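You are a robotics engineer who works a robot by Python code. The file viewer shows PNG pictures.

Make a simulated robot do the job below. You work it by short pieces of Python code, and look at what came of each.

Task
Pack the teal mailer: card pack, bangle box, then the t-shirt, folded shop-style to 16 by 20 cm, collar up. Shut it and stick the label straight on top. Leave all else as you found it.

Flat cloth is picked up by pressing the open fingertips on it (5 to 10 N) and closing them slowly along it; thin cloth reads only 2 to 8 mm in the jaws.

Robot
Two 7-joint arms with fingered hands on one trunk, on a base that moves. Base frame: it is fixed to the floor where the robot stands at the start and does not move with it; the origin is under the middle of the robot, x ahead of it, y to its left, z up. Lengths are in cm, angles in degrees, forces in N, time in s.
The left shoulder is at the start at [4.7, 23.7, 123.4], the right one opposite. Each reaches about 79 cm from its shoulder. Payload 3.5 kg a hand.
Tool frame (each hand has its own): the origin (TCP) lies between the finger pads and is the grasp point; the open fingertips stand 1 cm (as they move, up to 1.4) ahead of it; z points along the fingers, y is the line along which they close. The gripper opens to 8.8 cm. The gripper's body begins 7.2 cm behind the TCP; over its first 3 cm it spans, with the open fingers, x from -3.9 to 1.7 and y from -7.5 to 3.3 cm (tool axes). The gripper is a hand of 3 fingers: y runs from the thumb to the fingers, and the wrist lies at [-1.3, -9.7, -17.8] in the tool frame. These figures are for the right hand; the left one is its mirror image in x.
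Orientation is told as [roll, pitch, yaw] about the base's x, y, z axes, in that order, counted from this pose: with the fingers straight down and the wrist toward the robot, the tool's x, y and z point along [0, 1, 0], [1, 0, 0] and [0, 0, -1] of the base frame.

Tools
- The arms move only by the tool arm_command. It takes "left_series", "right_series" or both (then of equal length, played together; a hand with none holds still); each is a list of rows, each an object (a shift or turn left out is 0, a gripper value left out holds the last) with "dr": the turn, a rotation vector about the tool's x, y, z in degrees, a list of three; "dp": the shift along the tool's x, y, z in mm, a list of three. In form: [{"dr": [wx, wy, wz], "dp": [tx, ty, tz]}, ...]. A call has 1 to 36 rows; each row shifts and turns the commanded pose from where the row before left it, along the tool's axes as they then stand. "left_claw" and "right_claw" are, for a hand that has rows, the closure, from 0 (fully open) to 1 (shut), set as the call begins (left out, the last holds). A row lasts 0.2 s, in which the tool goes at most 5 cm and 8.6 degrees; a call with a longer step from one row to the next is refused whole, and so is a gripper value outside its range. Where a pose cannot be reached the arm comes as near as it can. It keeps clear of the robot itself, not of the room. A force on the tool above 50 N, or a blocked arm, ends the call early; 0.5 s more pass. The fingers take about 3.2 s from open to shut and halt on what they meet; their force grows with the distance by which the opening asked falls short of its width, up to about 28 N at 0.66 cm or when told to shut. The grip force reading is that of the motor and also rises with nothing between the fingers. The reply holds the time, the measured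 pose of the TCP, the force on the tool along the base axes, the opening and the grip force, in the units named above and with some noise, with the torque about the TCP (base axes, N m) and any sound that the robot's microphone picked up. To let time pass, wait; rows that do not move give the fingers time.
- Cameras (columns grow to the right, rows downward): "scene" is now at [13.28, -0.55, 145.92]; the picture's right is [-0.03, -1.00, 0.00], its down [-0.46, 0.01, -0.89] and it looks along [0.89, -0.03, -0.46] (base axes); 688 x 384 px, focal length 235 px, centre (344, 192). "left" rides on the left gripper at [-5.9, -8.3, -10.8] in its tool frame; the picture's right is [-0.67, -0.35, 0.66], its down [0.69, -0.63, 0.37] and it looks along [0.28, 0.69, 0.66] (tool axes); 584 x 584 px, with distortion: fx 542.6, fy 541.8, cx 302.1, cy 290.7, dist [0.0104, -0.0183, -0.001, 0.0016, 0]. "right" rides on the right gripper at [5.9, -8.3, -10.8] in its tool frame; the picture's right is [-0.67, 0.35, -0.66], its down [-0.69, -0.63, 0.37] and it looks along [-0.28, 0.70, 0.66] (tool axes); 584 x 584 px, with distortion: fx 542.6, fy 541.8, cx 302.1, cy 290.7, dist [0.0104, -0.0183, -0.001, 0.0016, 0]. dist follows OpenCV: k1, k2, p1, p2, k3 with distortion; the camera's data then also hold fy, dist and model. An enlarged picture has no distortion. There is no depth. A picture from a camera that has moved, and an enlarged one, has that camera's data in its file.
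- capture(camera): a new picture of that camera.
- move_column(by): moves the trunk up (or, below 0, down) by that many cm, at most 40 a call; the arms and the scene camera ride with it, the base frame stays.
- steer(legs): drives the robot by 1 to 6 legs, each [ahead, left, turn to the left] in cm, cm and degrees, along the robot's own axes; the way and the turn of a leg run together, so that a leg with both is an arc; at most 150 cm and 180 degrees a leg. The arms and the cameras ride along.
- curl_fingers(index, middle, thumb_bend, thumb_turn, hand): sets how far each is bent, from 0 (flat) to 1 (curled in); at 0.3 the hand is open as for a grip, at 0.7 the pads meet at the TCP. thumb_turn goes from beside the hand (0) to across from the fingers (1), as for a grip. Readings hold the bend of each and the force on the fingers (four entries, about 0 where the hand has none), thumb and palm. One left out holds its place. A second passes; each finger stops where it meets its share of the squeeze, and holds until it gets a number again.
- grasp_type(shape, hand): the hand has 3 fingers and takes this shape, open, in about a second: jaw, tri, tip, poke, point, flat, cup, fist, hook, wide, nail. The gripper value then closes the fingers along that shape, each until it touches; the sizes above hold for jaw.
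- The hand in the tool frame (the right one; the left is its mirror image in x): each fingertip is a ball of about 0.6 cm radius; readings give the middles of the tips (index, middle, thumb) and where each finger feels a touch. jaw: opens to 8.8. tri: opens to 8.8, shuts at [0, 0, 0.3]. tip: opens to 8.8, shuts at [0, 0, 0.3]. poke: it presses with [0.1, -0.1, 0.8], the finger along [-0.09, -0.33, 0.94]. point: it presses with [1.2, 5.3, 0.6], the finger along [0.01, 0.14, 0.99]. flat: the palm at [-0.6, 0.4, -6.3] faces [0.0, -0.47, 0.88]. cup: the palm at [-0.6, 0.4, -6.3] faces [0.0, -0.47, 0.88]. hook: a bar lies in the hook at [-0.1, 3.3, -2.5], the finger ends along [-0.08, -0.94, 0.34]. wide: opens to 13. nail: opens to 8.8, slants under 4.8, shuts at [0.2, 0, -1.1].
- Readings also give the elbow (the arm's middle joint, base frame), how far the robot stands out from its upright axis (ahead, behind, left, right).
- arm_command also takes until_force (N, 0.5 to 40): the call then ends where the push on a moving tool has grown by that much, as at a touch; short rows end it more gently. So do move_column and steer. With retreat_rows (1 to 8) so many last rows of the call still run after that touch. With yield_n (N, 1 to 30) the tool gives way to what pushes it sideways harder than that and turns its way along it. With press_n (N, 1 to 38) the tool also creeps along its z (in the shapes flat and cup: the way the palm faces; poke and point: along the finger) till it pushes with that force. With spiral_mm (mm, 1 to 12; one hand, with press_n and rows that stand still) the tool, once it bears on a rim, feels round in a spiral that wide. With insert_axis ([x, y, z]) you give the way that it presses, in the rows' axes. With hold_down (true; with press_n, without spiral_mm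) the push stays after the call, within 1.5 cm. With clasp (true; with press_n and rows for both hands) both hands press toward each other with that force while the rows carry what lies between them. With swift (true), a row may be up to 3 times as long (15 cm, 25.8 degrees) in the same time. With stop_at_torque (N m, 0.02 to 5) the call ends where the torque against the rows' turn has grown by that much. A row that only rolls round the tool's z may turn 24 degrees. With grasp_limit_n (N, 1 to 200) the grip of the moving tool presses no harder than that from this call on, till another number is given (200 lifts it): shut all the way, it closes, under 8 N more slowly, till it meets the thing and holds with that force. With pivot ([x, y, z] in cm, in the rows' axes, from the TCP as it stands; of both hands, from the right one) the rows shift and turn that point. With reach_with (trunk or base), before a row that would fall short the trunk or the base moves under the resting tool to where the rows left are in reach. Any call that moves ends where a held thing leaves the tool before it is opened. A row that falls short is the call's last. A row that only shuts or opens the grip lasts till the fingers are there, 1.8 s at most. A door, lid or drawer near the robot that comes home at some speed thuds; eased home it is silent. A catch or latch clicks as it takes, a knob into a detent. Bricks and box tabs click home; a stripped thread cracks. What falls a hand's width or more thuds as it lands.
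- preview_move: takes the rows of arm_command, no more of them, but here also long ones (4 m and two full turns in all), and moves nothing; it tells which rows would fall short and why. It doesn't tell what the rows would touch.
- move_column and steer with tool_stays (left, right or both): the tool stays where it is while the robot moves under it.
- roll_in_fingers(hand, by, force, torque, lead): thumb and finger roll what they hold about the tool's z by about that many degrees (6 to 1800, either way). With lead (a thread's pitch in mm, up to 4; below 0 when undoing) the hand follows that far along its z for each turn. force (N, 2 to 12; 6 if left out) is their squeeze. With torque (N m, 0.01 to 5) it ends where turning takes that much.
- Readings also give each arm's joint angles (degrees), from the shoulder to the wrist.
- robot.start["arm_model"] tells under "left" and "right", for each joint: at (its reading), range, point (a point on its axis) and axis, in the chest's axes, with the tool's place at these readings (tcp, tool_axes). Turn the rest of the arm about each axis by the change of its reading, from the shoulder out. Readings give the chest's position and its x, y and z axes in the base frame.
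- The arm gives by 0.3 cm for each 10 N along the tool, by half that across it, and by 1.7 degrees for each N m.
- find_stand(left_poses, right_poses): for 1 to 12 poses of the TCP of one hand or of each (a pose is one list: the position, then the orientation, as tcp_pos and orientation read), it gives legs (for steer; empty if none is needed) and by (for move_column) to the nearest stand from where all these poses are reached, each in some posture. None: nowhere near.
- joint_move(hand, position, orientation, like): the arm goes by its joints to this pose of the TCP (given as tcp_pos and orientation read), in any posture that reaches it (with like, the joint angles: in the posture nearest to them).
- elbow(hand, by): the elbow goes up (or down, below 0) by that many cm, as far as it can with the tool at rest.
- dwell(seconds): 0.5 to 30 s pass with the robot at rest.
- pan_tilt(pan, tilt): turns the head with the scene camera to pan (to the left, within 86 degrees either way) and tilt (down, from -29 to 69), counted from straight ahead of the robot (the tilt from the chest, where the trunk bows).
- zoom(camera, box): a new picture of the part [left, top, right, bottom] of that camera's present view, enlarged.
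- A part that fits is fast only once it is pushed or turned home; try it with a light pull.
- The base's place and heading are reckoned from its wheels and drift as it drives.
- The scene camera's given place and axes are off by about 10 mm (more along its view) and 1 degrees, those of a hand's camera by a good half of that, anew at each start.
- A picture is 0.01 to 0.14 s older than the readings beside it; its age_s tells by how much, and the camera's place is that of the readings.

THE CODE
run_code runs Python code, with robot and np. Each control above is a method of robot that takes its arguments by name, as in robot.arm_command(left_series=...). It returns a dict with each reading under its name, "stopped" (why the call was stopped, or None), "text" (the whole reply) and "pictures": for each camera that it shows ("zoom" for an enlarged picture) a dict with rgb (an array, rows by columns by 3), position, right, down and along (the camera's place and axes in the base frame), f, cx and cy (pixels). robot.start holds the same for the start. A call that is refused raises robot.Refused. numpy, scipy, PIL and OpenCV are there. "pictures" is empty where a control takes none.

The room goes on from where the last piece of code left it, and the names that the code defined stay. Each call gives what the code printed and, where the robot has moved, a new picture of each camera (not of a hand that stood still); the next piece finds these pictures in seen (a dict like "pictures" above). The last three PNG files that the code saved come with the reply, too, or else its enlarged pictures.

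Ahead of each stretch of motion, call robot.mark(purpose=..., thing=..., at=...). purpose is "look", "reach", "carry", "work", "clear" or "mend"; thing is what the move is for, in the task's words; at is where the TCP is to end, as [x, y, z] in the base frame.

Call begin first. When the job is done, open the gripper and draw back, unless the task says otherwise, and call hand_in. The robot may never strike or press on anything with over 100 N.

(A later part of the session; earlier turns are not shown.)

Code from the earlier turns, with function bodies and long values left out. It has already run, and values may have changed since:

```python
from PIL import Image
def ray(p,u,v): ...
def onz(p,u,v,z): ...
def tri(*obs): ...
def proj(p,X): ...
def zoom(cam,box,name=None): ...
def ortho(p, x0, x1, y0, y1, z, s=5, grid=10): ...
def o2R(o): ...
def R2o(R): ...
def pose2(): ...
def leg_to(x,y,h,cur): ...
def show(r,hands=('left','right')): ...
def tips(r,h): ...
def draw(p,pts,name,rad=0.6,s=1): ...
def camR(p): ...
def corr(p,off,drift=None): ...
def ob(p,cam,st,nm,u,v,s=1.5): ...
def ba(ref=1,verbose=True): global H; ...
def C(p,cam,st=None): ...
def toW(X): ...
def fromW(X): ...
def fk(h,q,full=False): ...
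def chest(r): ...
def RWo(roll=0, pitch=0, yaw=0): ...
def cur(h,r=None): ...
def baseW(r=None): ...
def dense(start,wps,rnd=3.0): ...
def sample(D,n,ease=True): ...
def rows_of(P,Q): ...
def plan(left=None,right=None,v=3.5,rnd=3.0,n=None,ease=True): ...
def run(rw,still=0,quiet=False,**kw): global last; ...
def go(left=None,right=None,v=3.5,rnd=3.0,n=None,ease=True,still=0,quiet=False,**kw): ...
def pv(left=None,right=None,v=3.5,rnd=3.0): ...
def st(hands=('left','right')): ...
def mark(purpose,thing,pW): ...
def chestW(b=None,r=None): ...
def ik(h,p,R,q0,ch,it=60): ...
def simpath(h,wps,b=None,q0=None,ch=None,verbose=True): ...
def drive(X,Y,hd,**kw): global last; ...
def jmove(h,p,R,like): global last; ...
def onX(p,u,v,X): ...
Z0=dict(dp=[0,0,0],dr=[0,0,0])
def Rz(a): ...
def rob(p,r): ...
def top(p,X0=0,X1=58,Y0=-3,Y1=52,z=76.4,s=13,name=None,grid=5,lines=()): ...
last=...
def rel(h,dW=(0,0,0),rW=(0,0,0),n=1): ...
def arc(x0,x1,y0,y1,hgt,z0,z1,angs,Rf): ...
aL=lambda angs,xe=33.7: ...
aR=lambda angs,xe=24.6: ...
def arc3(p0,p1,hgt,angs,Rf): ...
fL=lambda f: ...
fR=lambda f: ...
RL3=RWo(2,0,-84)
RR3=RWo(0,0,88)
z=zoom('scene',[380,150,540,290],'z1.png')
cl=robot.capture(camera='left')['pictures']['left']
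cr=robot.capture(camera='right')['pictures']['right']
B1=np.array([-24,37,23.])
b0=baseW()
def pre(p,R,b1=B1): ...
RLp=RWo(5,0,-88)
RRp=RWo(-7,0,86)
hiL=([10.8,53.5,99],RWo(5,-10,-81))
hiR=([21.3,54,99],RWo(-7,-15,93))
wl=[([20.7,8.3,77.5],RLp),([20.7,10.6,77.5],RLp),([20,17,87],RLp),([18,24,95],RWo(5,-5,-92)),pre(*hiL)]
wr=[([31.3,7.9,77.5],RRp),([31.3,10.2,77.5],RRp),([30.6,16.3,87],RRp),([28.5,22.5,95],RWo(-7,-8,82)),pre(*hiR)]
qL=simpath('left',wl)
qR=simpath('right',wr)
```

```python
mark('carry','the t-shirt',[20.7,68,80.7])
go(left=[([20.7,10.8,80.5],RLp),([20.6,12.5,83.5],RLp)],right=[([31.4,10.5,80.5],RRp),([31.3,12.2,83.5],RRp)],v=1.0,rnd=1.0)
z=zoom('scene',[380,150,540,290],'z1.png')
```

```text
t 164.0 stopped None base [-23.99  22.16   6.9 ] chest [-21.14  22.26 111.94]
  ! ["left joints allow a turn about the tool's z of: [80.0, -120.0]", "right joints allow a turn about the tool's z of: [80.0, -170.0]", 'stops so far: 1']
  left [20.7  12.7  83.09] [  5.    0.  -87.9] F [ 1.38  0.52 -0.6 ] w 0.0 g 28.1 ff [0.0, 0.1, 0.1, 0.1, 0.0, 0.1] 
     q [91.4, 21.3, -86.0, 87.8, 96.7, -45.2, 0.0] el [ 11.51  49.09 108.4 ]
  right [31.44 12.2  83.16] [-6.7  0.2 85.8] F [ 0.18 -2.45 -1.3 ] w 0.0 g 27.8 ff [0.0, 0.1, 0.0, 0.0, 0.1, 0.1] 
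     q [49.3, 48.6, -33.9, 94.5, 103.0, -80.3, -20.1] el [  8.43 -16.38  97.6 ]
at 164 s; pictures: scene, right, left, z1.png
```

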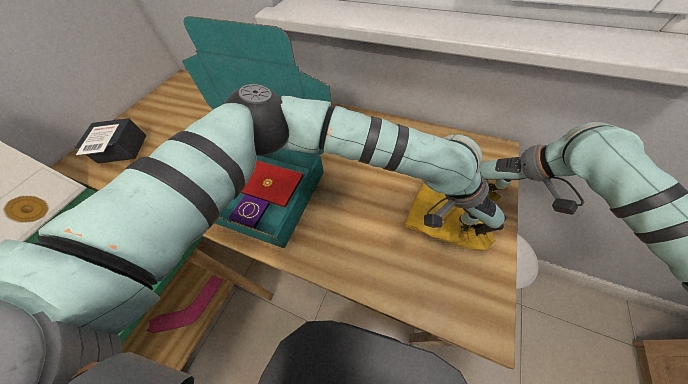

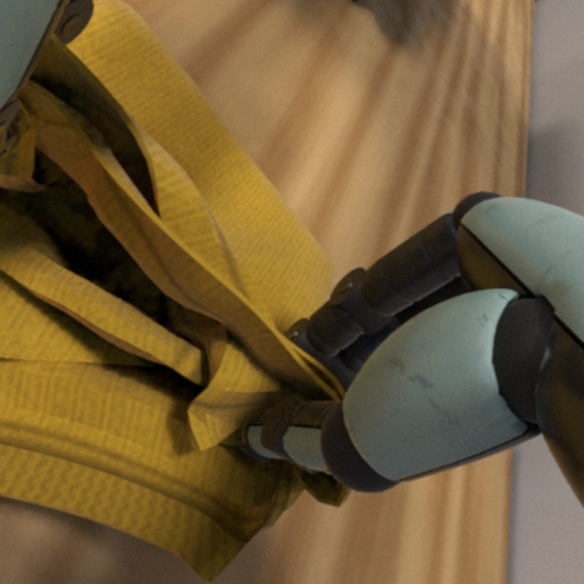

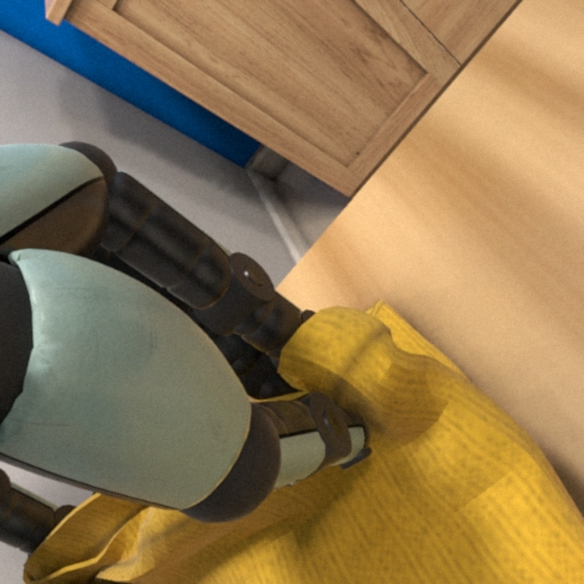

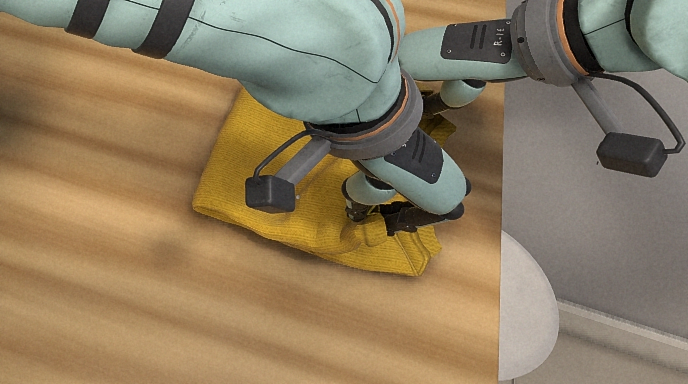

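```python
Zc=C(z,'scene');Ll=C(seen['left'],'left');Rr=C(seen['right'],'right')
X,e=tri((Zc,420,277),(Ll,380,302));print('near shoulder',toW(X),e)
X,e=tri((Zc,456,125),(Rr,212,582));print('far collar tip',toW(X),e)
z1=zoom('scene',[450,205,515,260],'z1.png')
z2=zoom('left',[240,250,480,490],'z2.png')
```

```text
near shoulder [20.48  6.67 76.86] [0.04980226819502098, 0.049802268195030745]
far collar tip [31.96  7.22 82.43] [0.08899378400732842, 0.08899378400734004]
at 164 s; pictures: z1.png, z2.png
```

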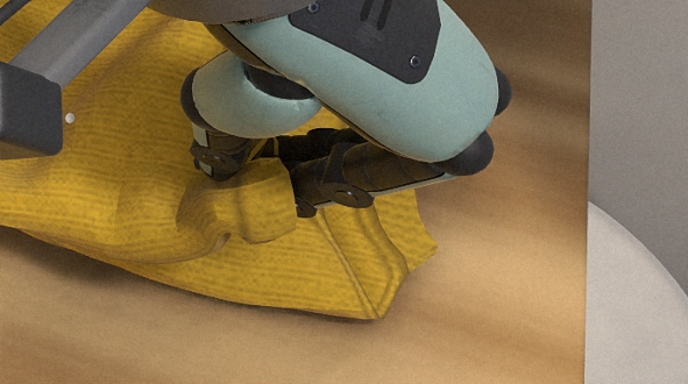

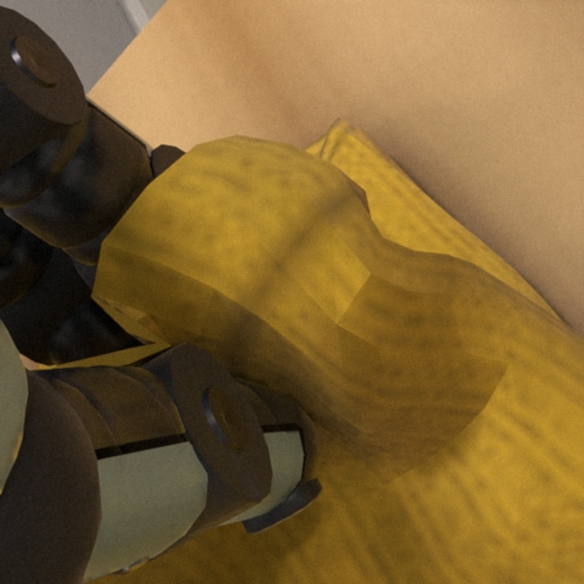

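```python
mark('mend','the t-shirt',[20.6,8,79.5])
go(left=[([20.6,10.6,80.5],RLp),([20.4,9.8,78.6],RLp)],right=[([31.3,10.3,80.5],RRp),([31.2,9.8,78.2],RRp)],v=1.2,rnd=1.0,quiet=True)
RLq=RWo(4,6,-88)
go(left=[([20.4,7.7,79.2],RLq)],n=8,ease=False,still=1,left_claw=0.36)
z=zoom('scene',[430,190,520,270],'z1.png');z2=zoom('scene',[380,150,540,290]);top(C(z2,'scene'),10,45,-3,32,76.6,20,name='o1.png');
cl=robot.capture(camera='left')['pictures']['left'];top(C(cl,'left'),12,32,-1,19,76.6,26,name='o2.png');print(toW(tips(last,'left')))
```

```text
t 167.7 stopped None base [-23.99  22.16   6.9 ] chest [-21.16  22.21 111.94]
  ! ["left joints allow a turn about the tool's z of: [40.0, -90.0]", 'stops so far: 1']
  left [20.34  7.68 79.23] [  3.7   6.2 -88.4] F [-0.06  0.31 -0.1 ] w 5.66 g 0.0 ff [0.0, 0.0, 0.0, 0.0, 0.1, 0.0] 
     q [91.6, 6.6, -87.5, 70.9, 100.3, -50.5, -1.8] el [ 10.92  41.6  106.4 ]
[[19.92  4.31 78.58]
 [21.35  4.24 78.57]
 [20.33 11.06 79.35]]
at 168 s; pictures: scene, right, left, z1.png, o1.png, o2.png
```

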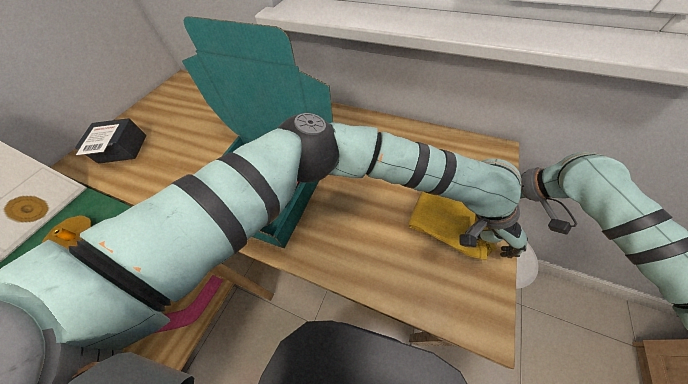

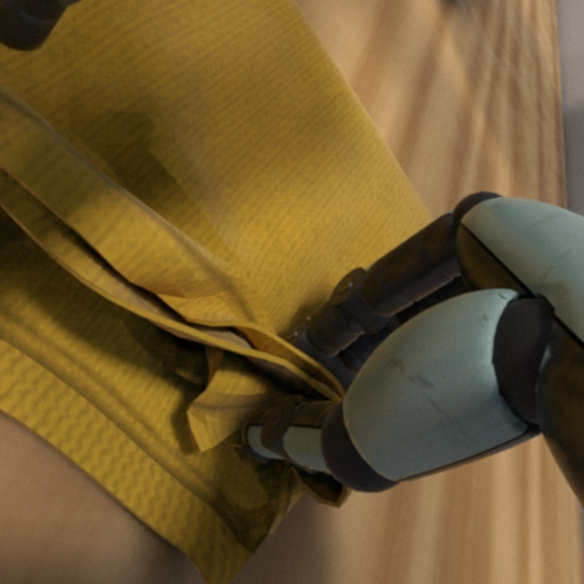

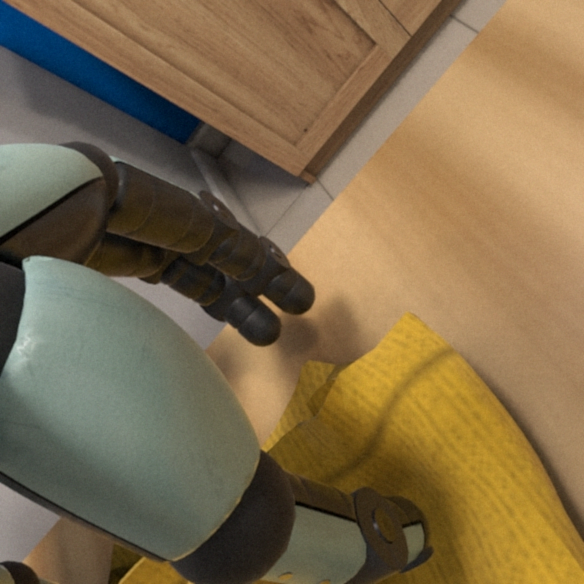

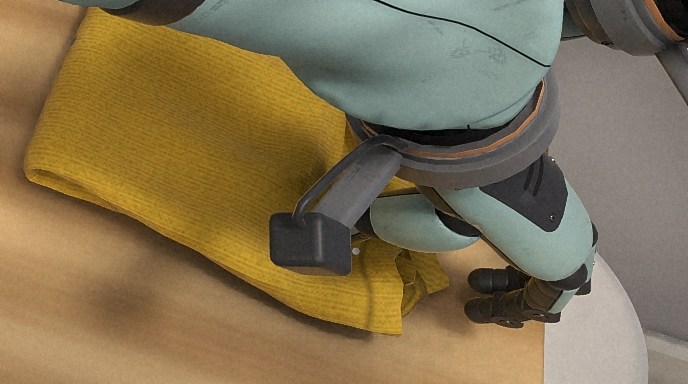

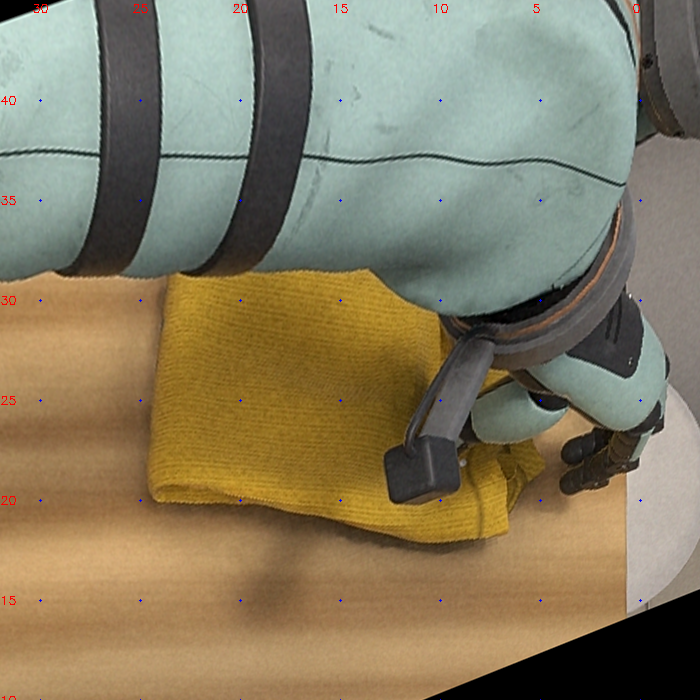

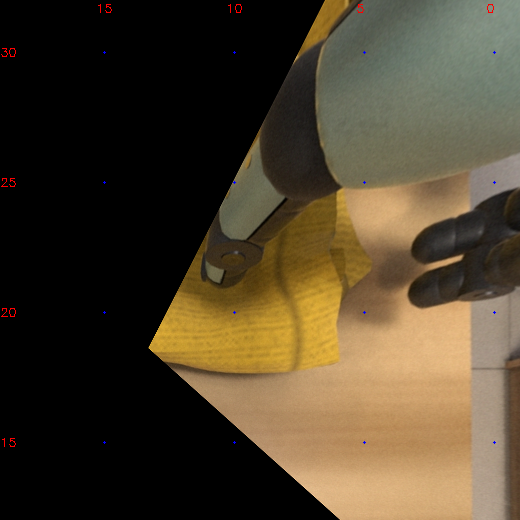

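```python
RLq=RWo(2,4.8,-88)
go(left=[([21.2,7.6,77.7],RLq)],v=0.7,quiet=True)
run({'left':[Z0]*6},press_n=10)
print(toW(tips(last,'left')))
run({'left':[dict(dp=[0,-27/11,0],dr=[0,0,0])]*11+[Z0]*3},press_n=10,left_claw=1.0)
print(last['left_fingertips'],toW(tips(last,'left')))
z=zoom('scene',[430,190,520,270],'z1.png')
```

```text
t 170.2 stopped None base [-23.99  22.16   6.9 ] chest [-21.31  22.26 111.95]
  ! ['left_mean force: [-0.71, 0.32, 7.12]', 'left_touch: [[-0.77, 3.71, 0.88], [0.64, 3.42, 0.98], -]', 'right_mean force: [-1.24, -1.78, 1.44]', "left joints allow a turn about the tool's z of: [30.0, -90.0]", 'stops so far: 1']
  left [21.23  7.61 77.25] [  2.3   4.8 -87.5] F [-0.32 -0.87 10.7 ] w 5.59 g 0.2 ff [5.3, 0.4, 0.0, 0.0, 0.1, 0.0] 
     q [87.9, 4.6, -86.2, 64.9, 101.9, -49.7, -7.6] el [ 10.24  41.09 104.3 ]
[[20.85  4.22 76.69]
 [22.31  4.35 76.69]
 [21.14 11.23 77.4 ]]
t 173.5 stopped None base [-23.99  22.16   6.9 ] chest [-21.28  22.28 111.95]
  ! ['left_mean force: [-1.84, -0.13, 8.97]', 'right_mean force: [-1.22, -1.45, 1.43]', "left joints allow a turn about the tool's z of: [40.0, -110.0]", 'stops so far: 1']
  left [21.12 10.37 77.37] [  2.4   5.  -87.6] F [-0.86  1.12  8.8 ] w 0.37 g 27.8 ff [0.0, 0.1, 0.0, 0.1, 0.1, 0.0] 
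     q [87.3, 10.1, -86.8, 71.7, 100.2, -49.3, -5.8] el [ 10.74  44.05 104.6 ]
[[-0.47, 0.21, 0.31], [1.0, 0.3, 0.29], [0.07, -1.46, 0.15]] [[20.67 10.17 77.02]
 [22.14 10.13 77.1 ]
 [21.13 11.84 77.35]]
at 174 s; pictures: scene, left, z1.png
```

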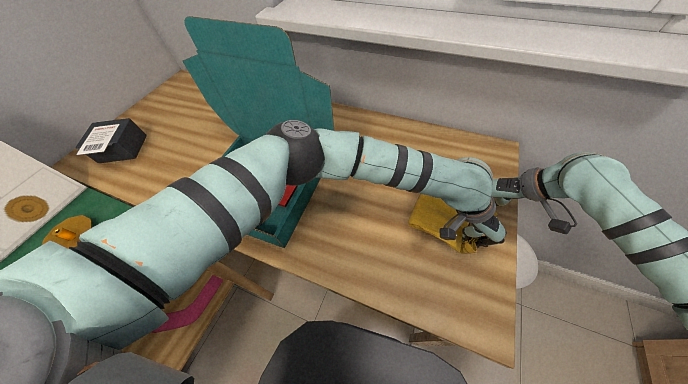

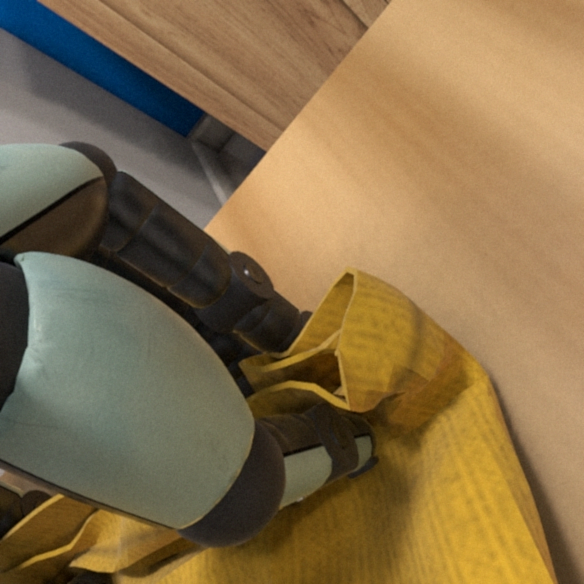

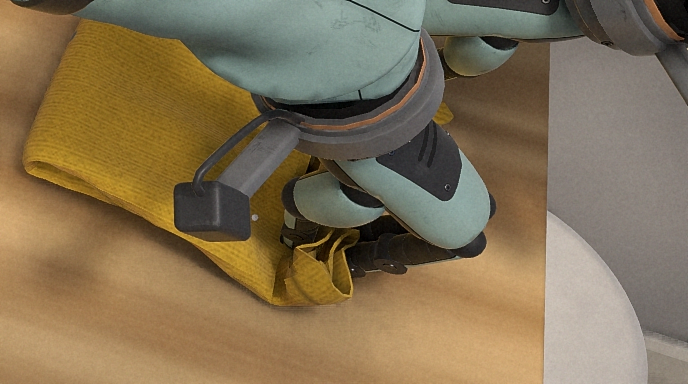

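```python
mark('carry','the t-shirt',[20.7,68,80.7])
RLq=RWo(3,2,-88)
go(left=[([21.0,11,80.5],RLq),([20.7,13.5,85],RLq)],right=[([31.3,10.5,80.8],RRp),([31.1,13,85],RRp)],v=1.2,rnd=1.0)
z=zoom('scene',[400,160,530,270],'z1.png')
```

```text
t 176.2 stopped None base [-23.99  22.16   6.9 ] chest [-21.13  22.26 111.94]
  ! ["left joints allow a turn about the tool's z of: [70.0, -120.0]", "right joints allow a turn about the tool's z of: [80.0, -170.0]", 'stops so far: 1']
  left [20.8  13.54 84.61] [  2.9   1.6 -88.1] F [ 0.24 -0.44 -1.  ] w 0.0 g 27.7 ff [0.0, 0.0, 0.0, 0.1, 0.1, 0.1] 
     q [91.5, 22.3, -82.9, 87.6, 102.0, -51.1, -0.9] el [ 11.57  49.48 108.7 ]
  right [31.09 12.97 84.97] [-6.9 -0.1 86.2] F [ 1.79 -0.95 -0.7 ] w 0.0 g 28.2 ff [0.1, 0.1, 0.0, 0.0, 0.0, 0.1] 
     q [51.2, 49.6, -34.6, 96.7, 104.1, -80.8, -17.4] el [  8.92 -16.44  98.5 ]
at 176 s; pictures: scene, right, left, z1.png
```

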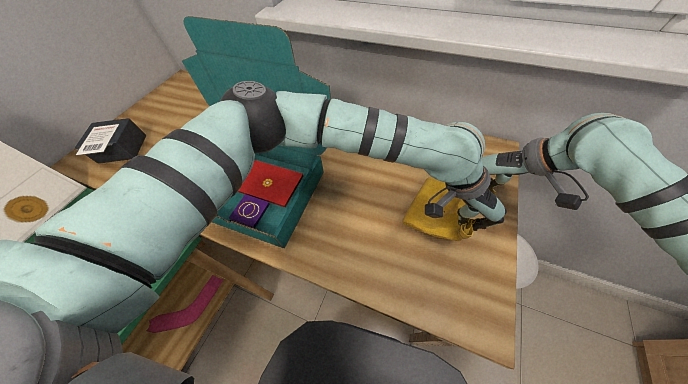

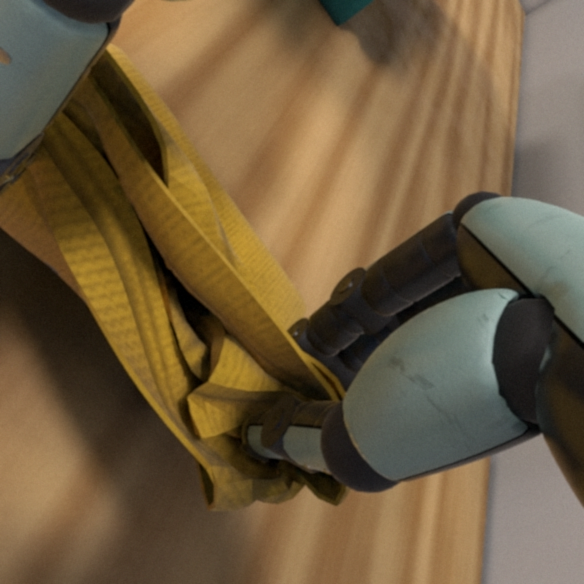

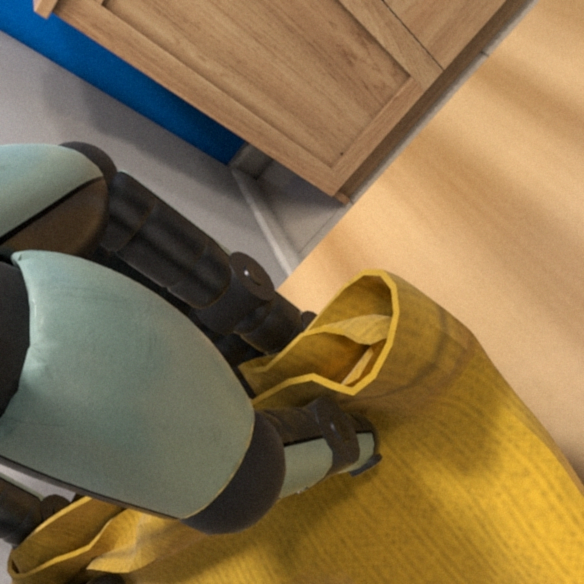

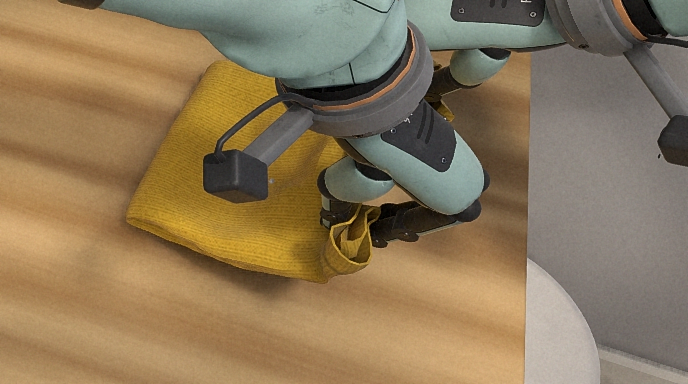

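```python
hiL=([10.9,53.5,100],RWo(4,-8,-83));hiR=([21.2,54,100],RWo(-7,-12,93))
wl=[([20.2,19,90],RLq),([18,24.5,96],RWo(4,-4,-92)),pre(*hiL)]
wr=[([30.5,18.3,90],RRp),([28.3,23,96],RWo(-7,-6,82)),pre(*hiR)]
go(left=wl,right=wr,v=1.8,rnd=2.0)
z=zoom('scene',[340,130,540,290],'z1.png')
```

```text
t 180.3 stopped None base [-23.99  22.16   6.9 ] chest [-21.12  22.39 111.84]
  ! ["left joints allow a turn about the tool's z of: [60.0, -180.0]", "right joints allow a turn about the tool's z of: [90.0, -110.0]", 'stops so far: 1']
  left [14.09 28.34 99.96] [  3.9  -7.6 -99.3] F [ 0.65 -0.39 -0.2 ] w 0.0 g 28.3 ff [0.0, 0.0, 0.0, 0.1, 0.0, 0.0] 
     q [90.2, 59.6, -65.7, 119.3, 132.0, -60.3, -18.4] el [  4.34  66.39 115.1 ]
  right [24.12 26.02 99.88] [ -7.1 -11.9  77.3] F [ 0.96 -1.14  0.5 ] w 0.0 g 28.1 ff [0.0, 0.0, 0.0, 0.0, 0.0, 0.0] 
     q [67.2, 45.3, -37.1, 117.0, 93.3, -80.5, 26.2] el [ 13.76 -11.94 103.2 ]
at 181 s; pictures: scene, right, left, z1.png
```

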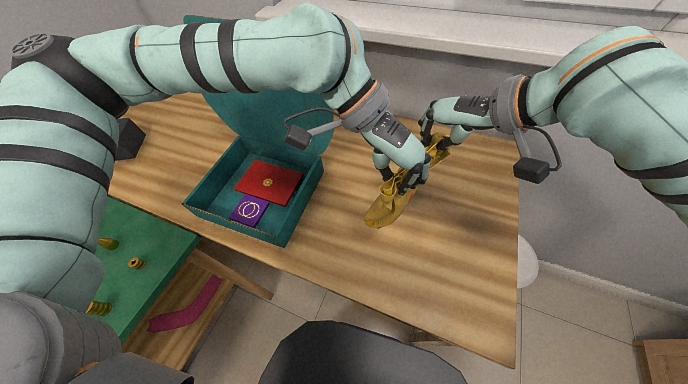

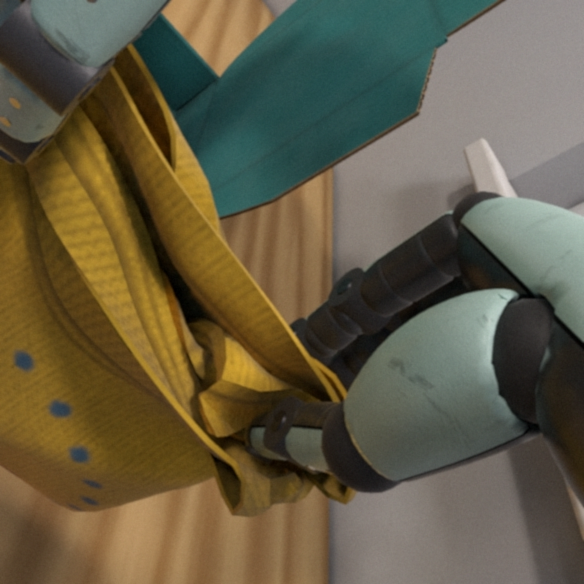

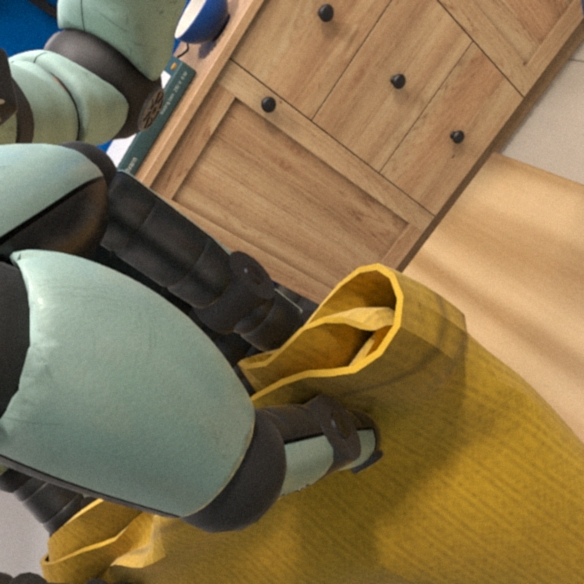

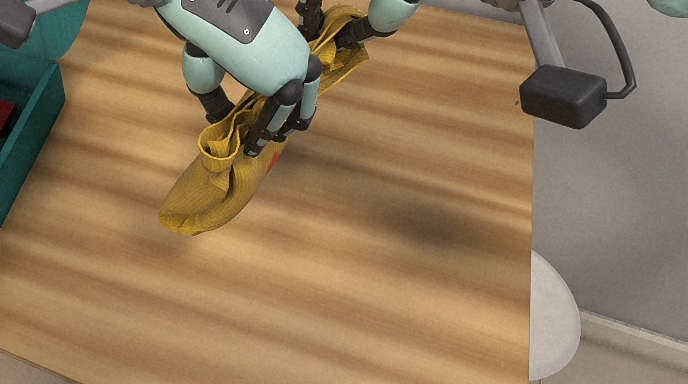

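```python
Zc=C(z,'scene');Rr=C(seen['right'],'right')
for X_ in (11,12,13): print(onX(Zc,168,226,X_))
for X_ in (26,27): print(onX(Rr,77,510,X_))
```

```text
[11.   32.42 89.88]
[12.   32.7  87.67]
[13.   32.98 85.45]
[26.   26.22 87.06]
[27.   27.   85.22]
at 181 s; pictures: none, as the robot has not moved
```

```python
mark('carry','the t-shirt',[21.2,54,100])
drive(*B1);st()
z=zoom('scene',[265,110,460,290],'z1.png')
```

```text
t 182.7 stopped None base [-24.12  36.93  23.2 ] chest [-21.43  38.28 111.84]
  ! ['stops so far: 1']
  left [10.77 53.76 99.99] [  4.   -8.1 -83.2] F [ 0.38  0.56 -0.7 ] w 0.0 g 27.8 ff [0.0, 0.0, 0.1, 0.0, 0.1, 0.0] 
     q [89.9, 59.8, -65.4, 119.4, 132.1, -60.1, -18.8] el [ -9.28  87.58 115.  ]
  right [21.11 54.31 99.87] [ -7.1 -11.8  93.4] F [ 1.42 -0.69  0.1 ] w 0.0 g 27.7 ff [0.0, 0.0, 0.0, 0.0, 0.0, 0.1] 
     q [67.3, 45.4, -37.1, 116.9, 93.4, -80.5, 26.1] el [ 21.67  14.84 103.3 ]
at 184 s; pictures: scene, right, left, z1.png
```

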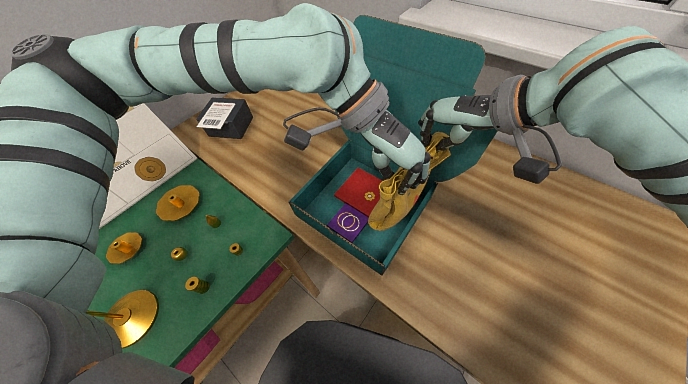

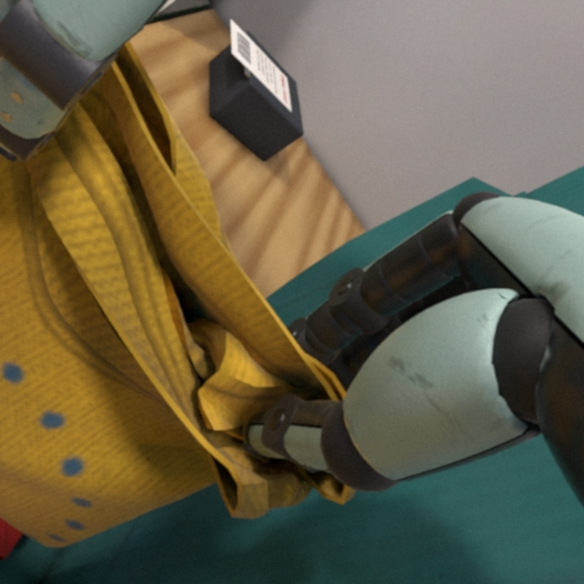

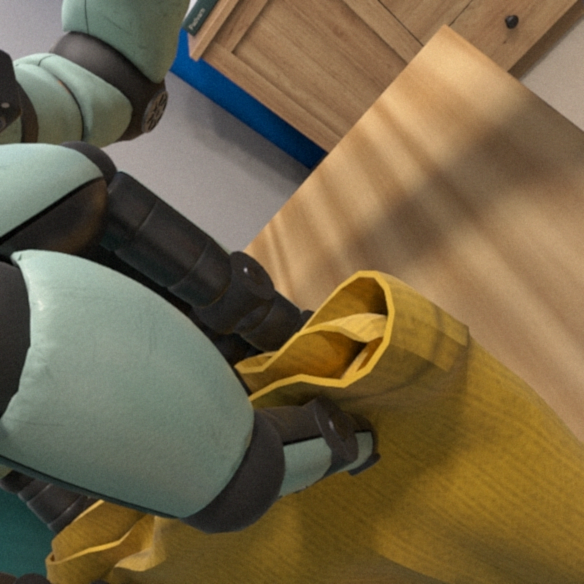

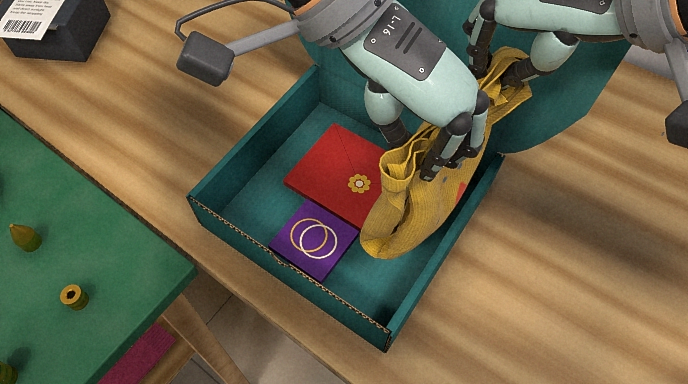

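```python
K_box=z;Zc=C(z,'scene');Rr=C(seen['right'],'right')
FL,FR,BR,BL=[toW(onz(Zc,u,v,82.95)) for u,v in [(189,196),(390,333),(504,152),(315,63)]];print(FL,FR,BR,BL)
print('fold near',[toW(onz(Zc,u,v,zz)) for zz in (85.5,86.5) for u,v in [(362,243),(385,259)]])
print('fold far',toW(onz(Rr,50,547,86.5)),toW(onz(Rr,50,547,85.5)))
print('card',[toW(onz(Zc,u,v,77.55)) for u,v in [(333,123),(283,181)]])
```

```text
[ 3.38 75.77 82.95] [ 4.27 50.41 82.95] [28.66 51.36 82.95] [27.31 76.91 82.95]
fold near [array([ 9.05, 56.98, 85.5 ]), array([ 9.  , 54.34, 85.5 ]), array([ 8.64, 56.75, 86.5 ]), array([ 8.59, 54.17, 86.5 ])]
fold far [22.98 53.27 86.5 ] [23.38 53.75 85.5 ]
card [array([24.22, 71.74, 77.55]), array([13.33, 71.28, 77.55])]
at 184 s; pictures: none, as the robot has not moved
```

```python
mark('carry','the t-shirt',[21.0,67.3,81])
wl=[([11.2,53.6,95],RWo(4,-8,-83))];wr=[([21.4,53.8,95],RWo(-7,-10,93))]
for i,a in enumerate([90,70,50,30,15]):
    f=i/4;Y=53.8+13.6*np.cos(np.radians(a));zz=77.6+13.4*np.sin(np.radians(a))
    wl.append(([11.2-0.5*f,Y,zz],RWo(4,-8-6*f,-83)));wr.append(([21.4-0.4*f,Y+0.1,zz],RWo(-7,-8+22*f,93)))
pv(left=wl,right=wr)
go(left=wl,right=wr,v=1.6,rnd=1.0)
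z=zoom('scene',[265,110,460,290],'z1.png')
```

```text
preview 10 every row is in reach
left fingertips at the last pose, as now bent (base frame): [[111.0, -32.6, 80.8], [111.2, -34.1, 80.7], [112.6, -32.8, 80.6]]
right fingertips at the last pose, as now bent (base frame): [[113.1, -42.8, 80.7], [113.6, -44.2, 80.7], [111.8, -43.6, 81.1]]
t 187.5 stopped None base [-24.11  36.91  23.2 ] chest [-21.43  38.2  111.84]
  ! ["left joints allow a turn about the tool's z of: [90.0, -40.0]", "right joints allow a turn about the tool's z of: [80.0, -40.0]", 'stops so far: 1']
  left [10.71 66.83 81.1 ] [  4.  -13.7 -83.2] F [ 1.73 -0.63  0.7 ] w 0.0 g 28.2 ff [0.0, 0.0, 0.0, 0.1, 0.0, 0.0] 
     q [57.0, 62.9, -61.8, 100.5, 139.4, -62.8, -63.5] el [-17.25  89.85 103.5 ]
  right [21.03 66.94 81.06] [-7.1 14.1 93. ] F [ 0.37 -0.25  0.3 ] w 0.0 g 27.9 ff [0.1, 0.0, 0.1, 0.0, 0.0, 0.1] 
     q [76.2, 10.5, -57.9, 67.6, 80.4, -83.9, 17.0] el [ 16.74  33.06 100.3 ]
at 188 s; pictures: scene, right, left, z1.png
```

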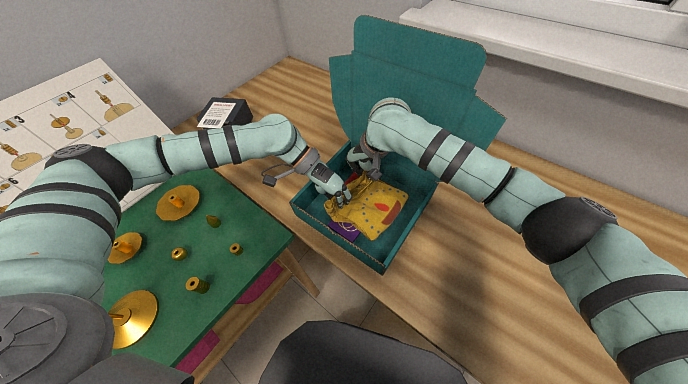

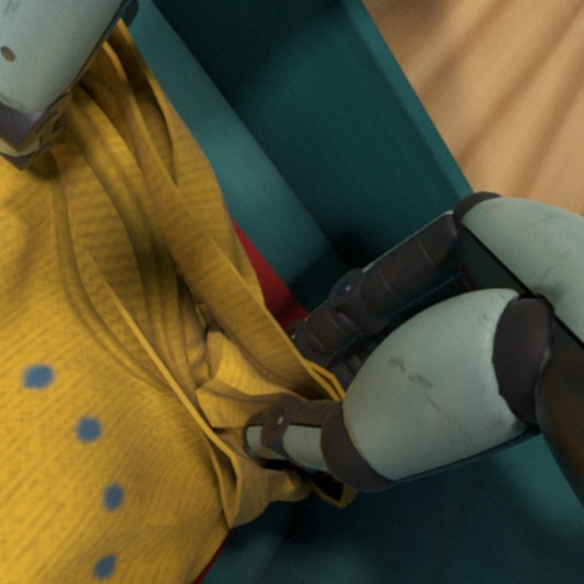

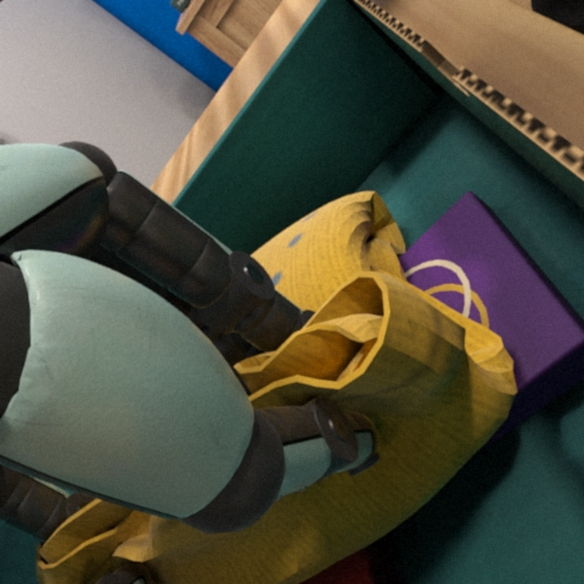

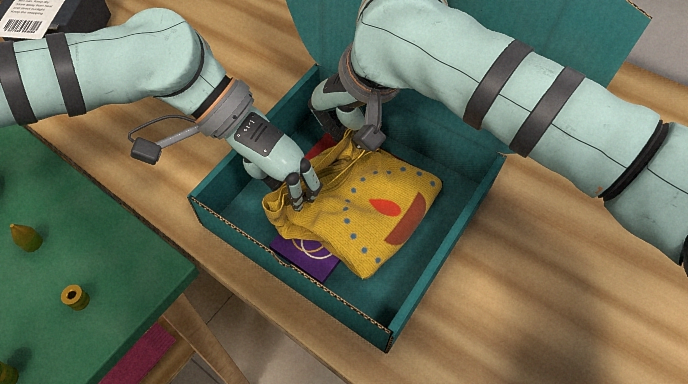

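```python
z=zoom('scene',[300,150,430,260],'z1.png');top(C(z,'scene'),0,32,48,80,78.2,22,name='o1.png');
Ll=C(seen['left'],'left');Zc=C(z,'scene')
print(toW(onz(Ll,374,192,78.0)))
```

```text
[ 8.74 55.67 78.  ]
at 188 s; pictures: z1.png, o1.png
```

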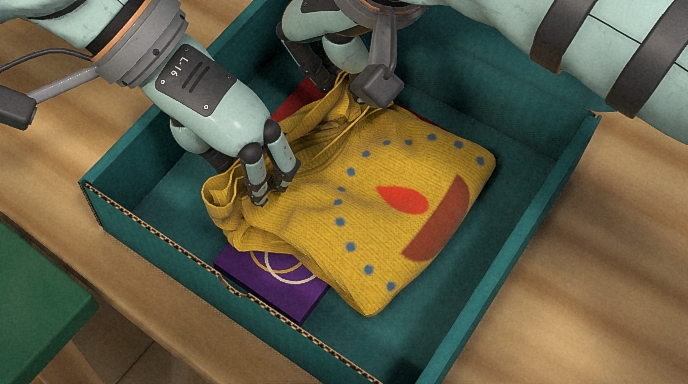

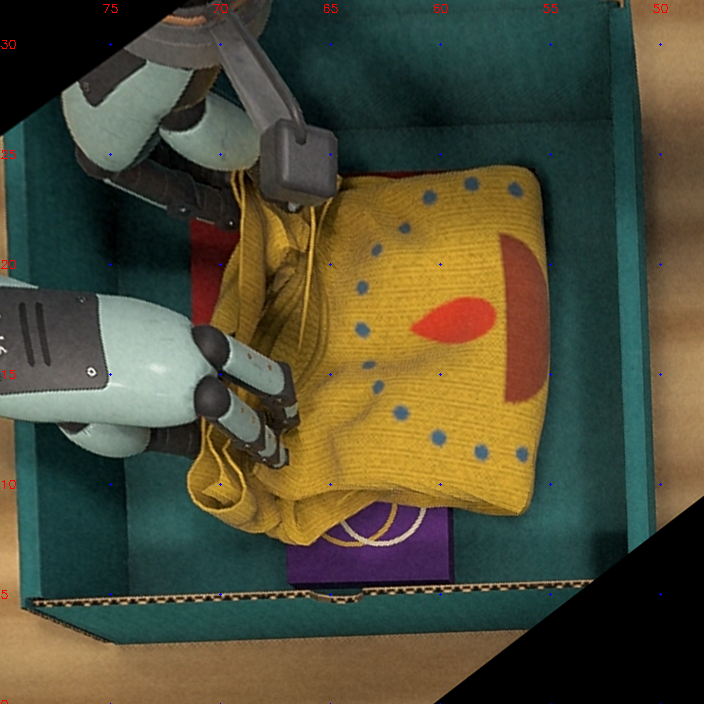

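```python
RL4=RWo(4,-14,-83);RR4=RWo(-7,14,93)
go(left=[([10.7,64.8,82.2],RL4),([10.7,64.4,82.0],RL4),([10.7,65.3,80.9],RL4)],right=[([21.0,65.0,82.2],RR4),([21.0,64.6,82.0],RR4),([21.0,65.5,80.9],RR4)],v=0.8,rnd=0.4)
z=zoom('scene',[300,150,430,260],'z1.png');top(C(z,'scene'),0,32,48,80,78.2,22,name='o1.png');
```

```text
t 189.4 stopped None base [-24.11  36.91  23.2 ] chest [-21.44  38.18 111.84]
  ! ["left joints allow a turn about the tool's z of: [90.0, -40.0]", "right joints allow a turn about the tool's z of: [80.0, -50.0]", 'stops so far: 1']
  left [10.71 65.34 80.92] [  3.8 -14.4 -82.6] F [1.64 0.18 0.8 ] w 0.0 g 28.1 ff [0.1, 0.0, 0.0, 0.0, 0.1, 0.0] 
     q [56.7, 61.8, -62.0, 101.8, 137.2, -60.6, -61.8] el [-16.98  89.61 103.  ]
  right [20.97 65.5  80.95] [-6.9 13.7 93. ] F [ 0.62 -1.39  0.7 ] w 0.0 g 27.8 ff [0.0, 0.0, 0.1, 0.1, 0.0, 0.0] 
     q [74.4, 13.4, -58.0, 72.5, 80.4, -84.6, 18.6] el [17.43 31.45 99.7 ]
at 190 s; pictures: scene, right, left, z1.png, o1.png
```

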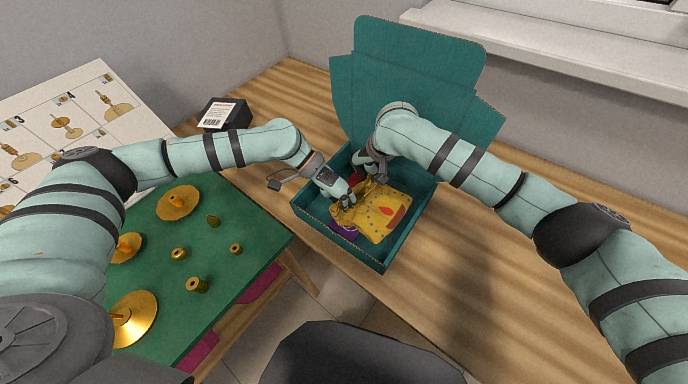

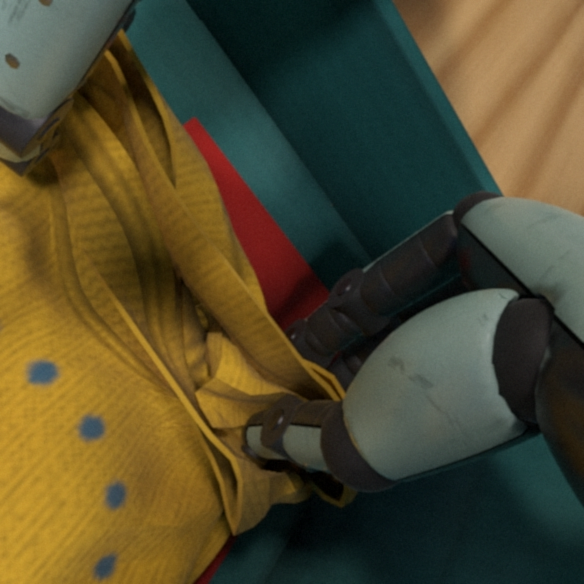

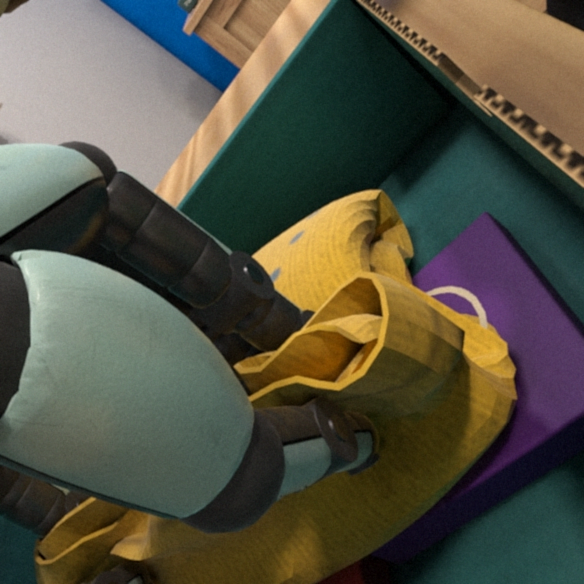

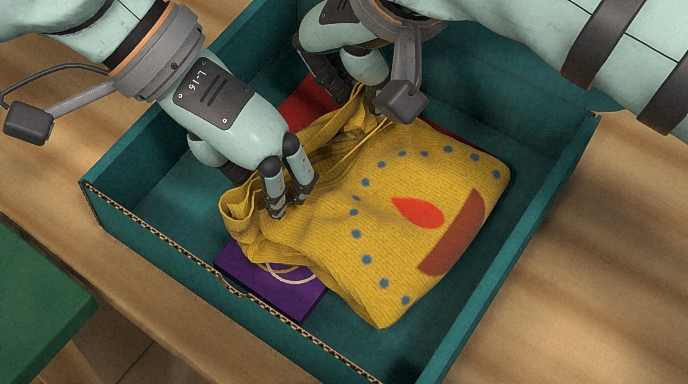

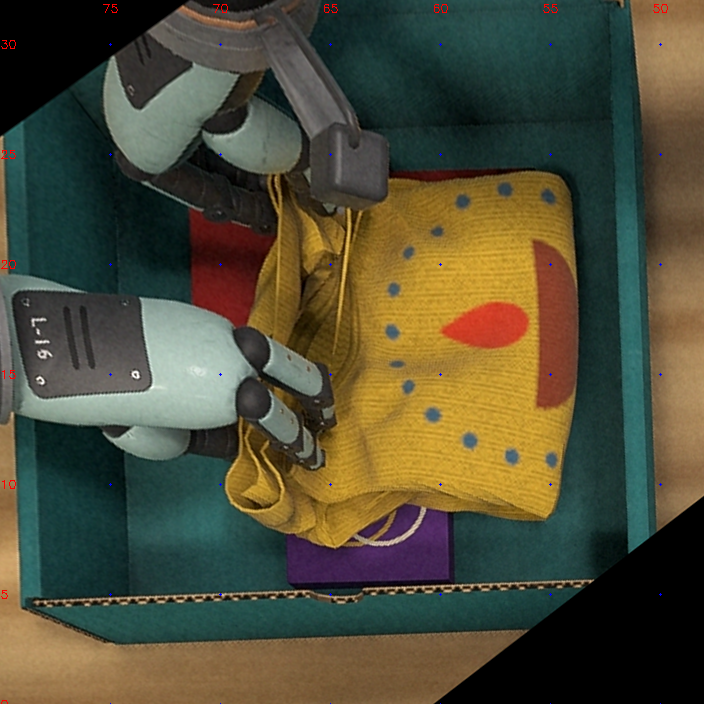

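```python
mark('clear','the t-shirt',[19,66,89])
run({h:rel(h,(0,0.7,0.0),(0,0,0),5) for h in('left','right')},left_claw=0.7,right_claw=0.7,quiet=True)
go(left=[([10.5,69.8,80.9],RWo(4,-6,-83)),([10.3,70.8,84],RWo(4,-3,-83)),([8,77,90],RWo(4,0,-80))],right=[([20.8,70.6,80.8],RWo(-7,8,93)),([20.6,71.2,84],RWo(-7,4,93)),([19.5,67,90],RWo(-7,0,90))],v=1.5,rnd=1.0)
z=zoom('scene',[300,150,430,260],'z1.png');top(C(z,'scene'),0,32,48,80,78.8,22,name='o1.png');
```

```text
t 195.2 stopped None base [-24.11  36.91  23.2 ] chest [-21.44  38.22 111.86]
  ! ["left joints allow a turn about the tool's z of: [200.0, -50.0]", "right joints allow a turn about the tool's z of: [100.0, -80.0]", 'stops so far: 1']
  left [ 8.04 77.03 89.99] [  4.3   0.2 -80.1] F [1.55 1.   0.3 ] w 2.7 g 0.1 ff [0.1, 0.1, 0.1, 0.0, 0.0, 0.0] 
     q [66.9, 80.8, -61.2, 106.0, 144.0, -74.9, -53.5] el [-21.79  92.07 112.4 ]
  right [19.47 67.05 89.99] [-6.8  0.2 89.9] F [ 1.02 -0.64  0.9 ] w 2.44 g 0.0 ff [0.0, 0.0, 0.0, 0.1, 0.0, 0.0] 
     q [75.5, 18.9, -52.1, 88.0, 78.5, -83.2, 29.1] el [ 19.15  29.2  101.3 ]
at 195 s; pictures: scene, right, left, z1.png, o1.png
```

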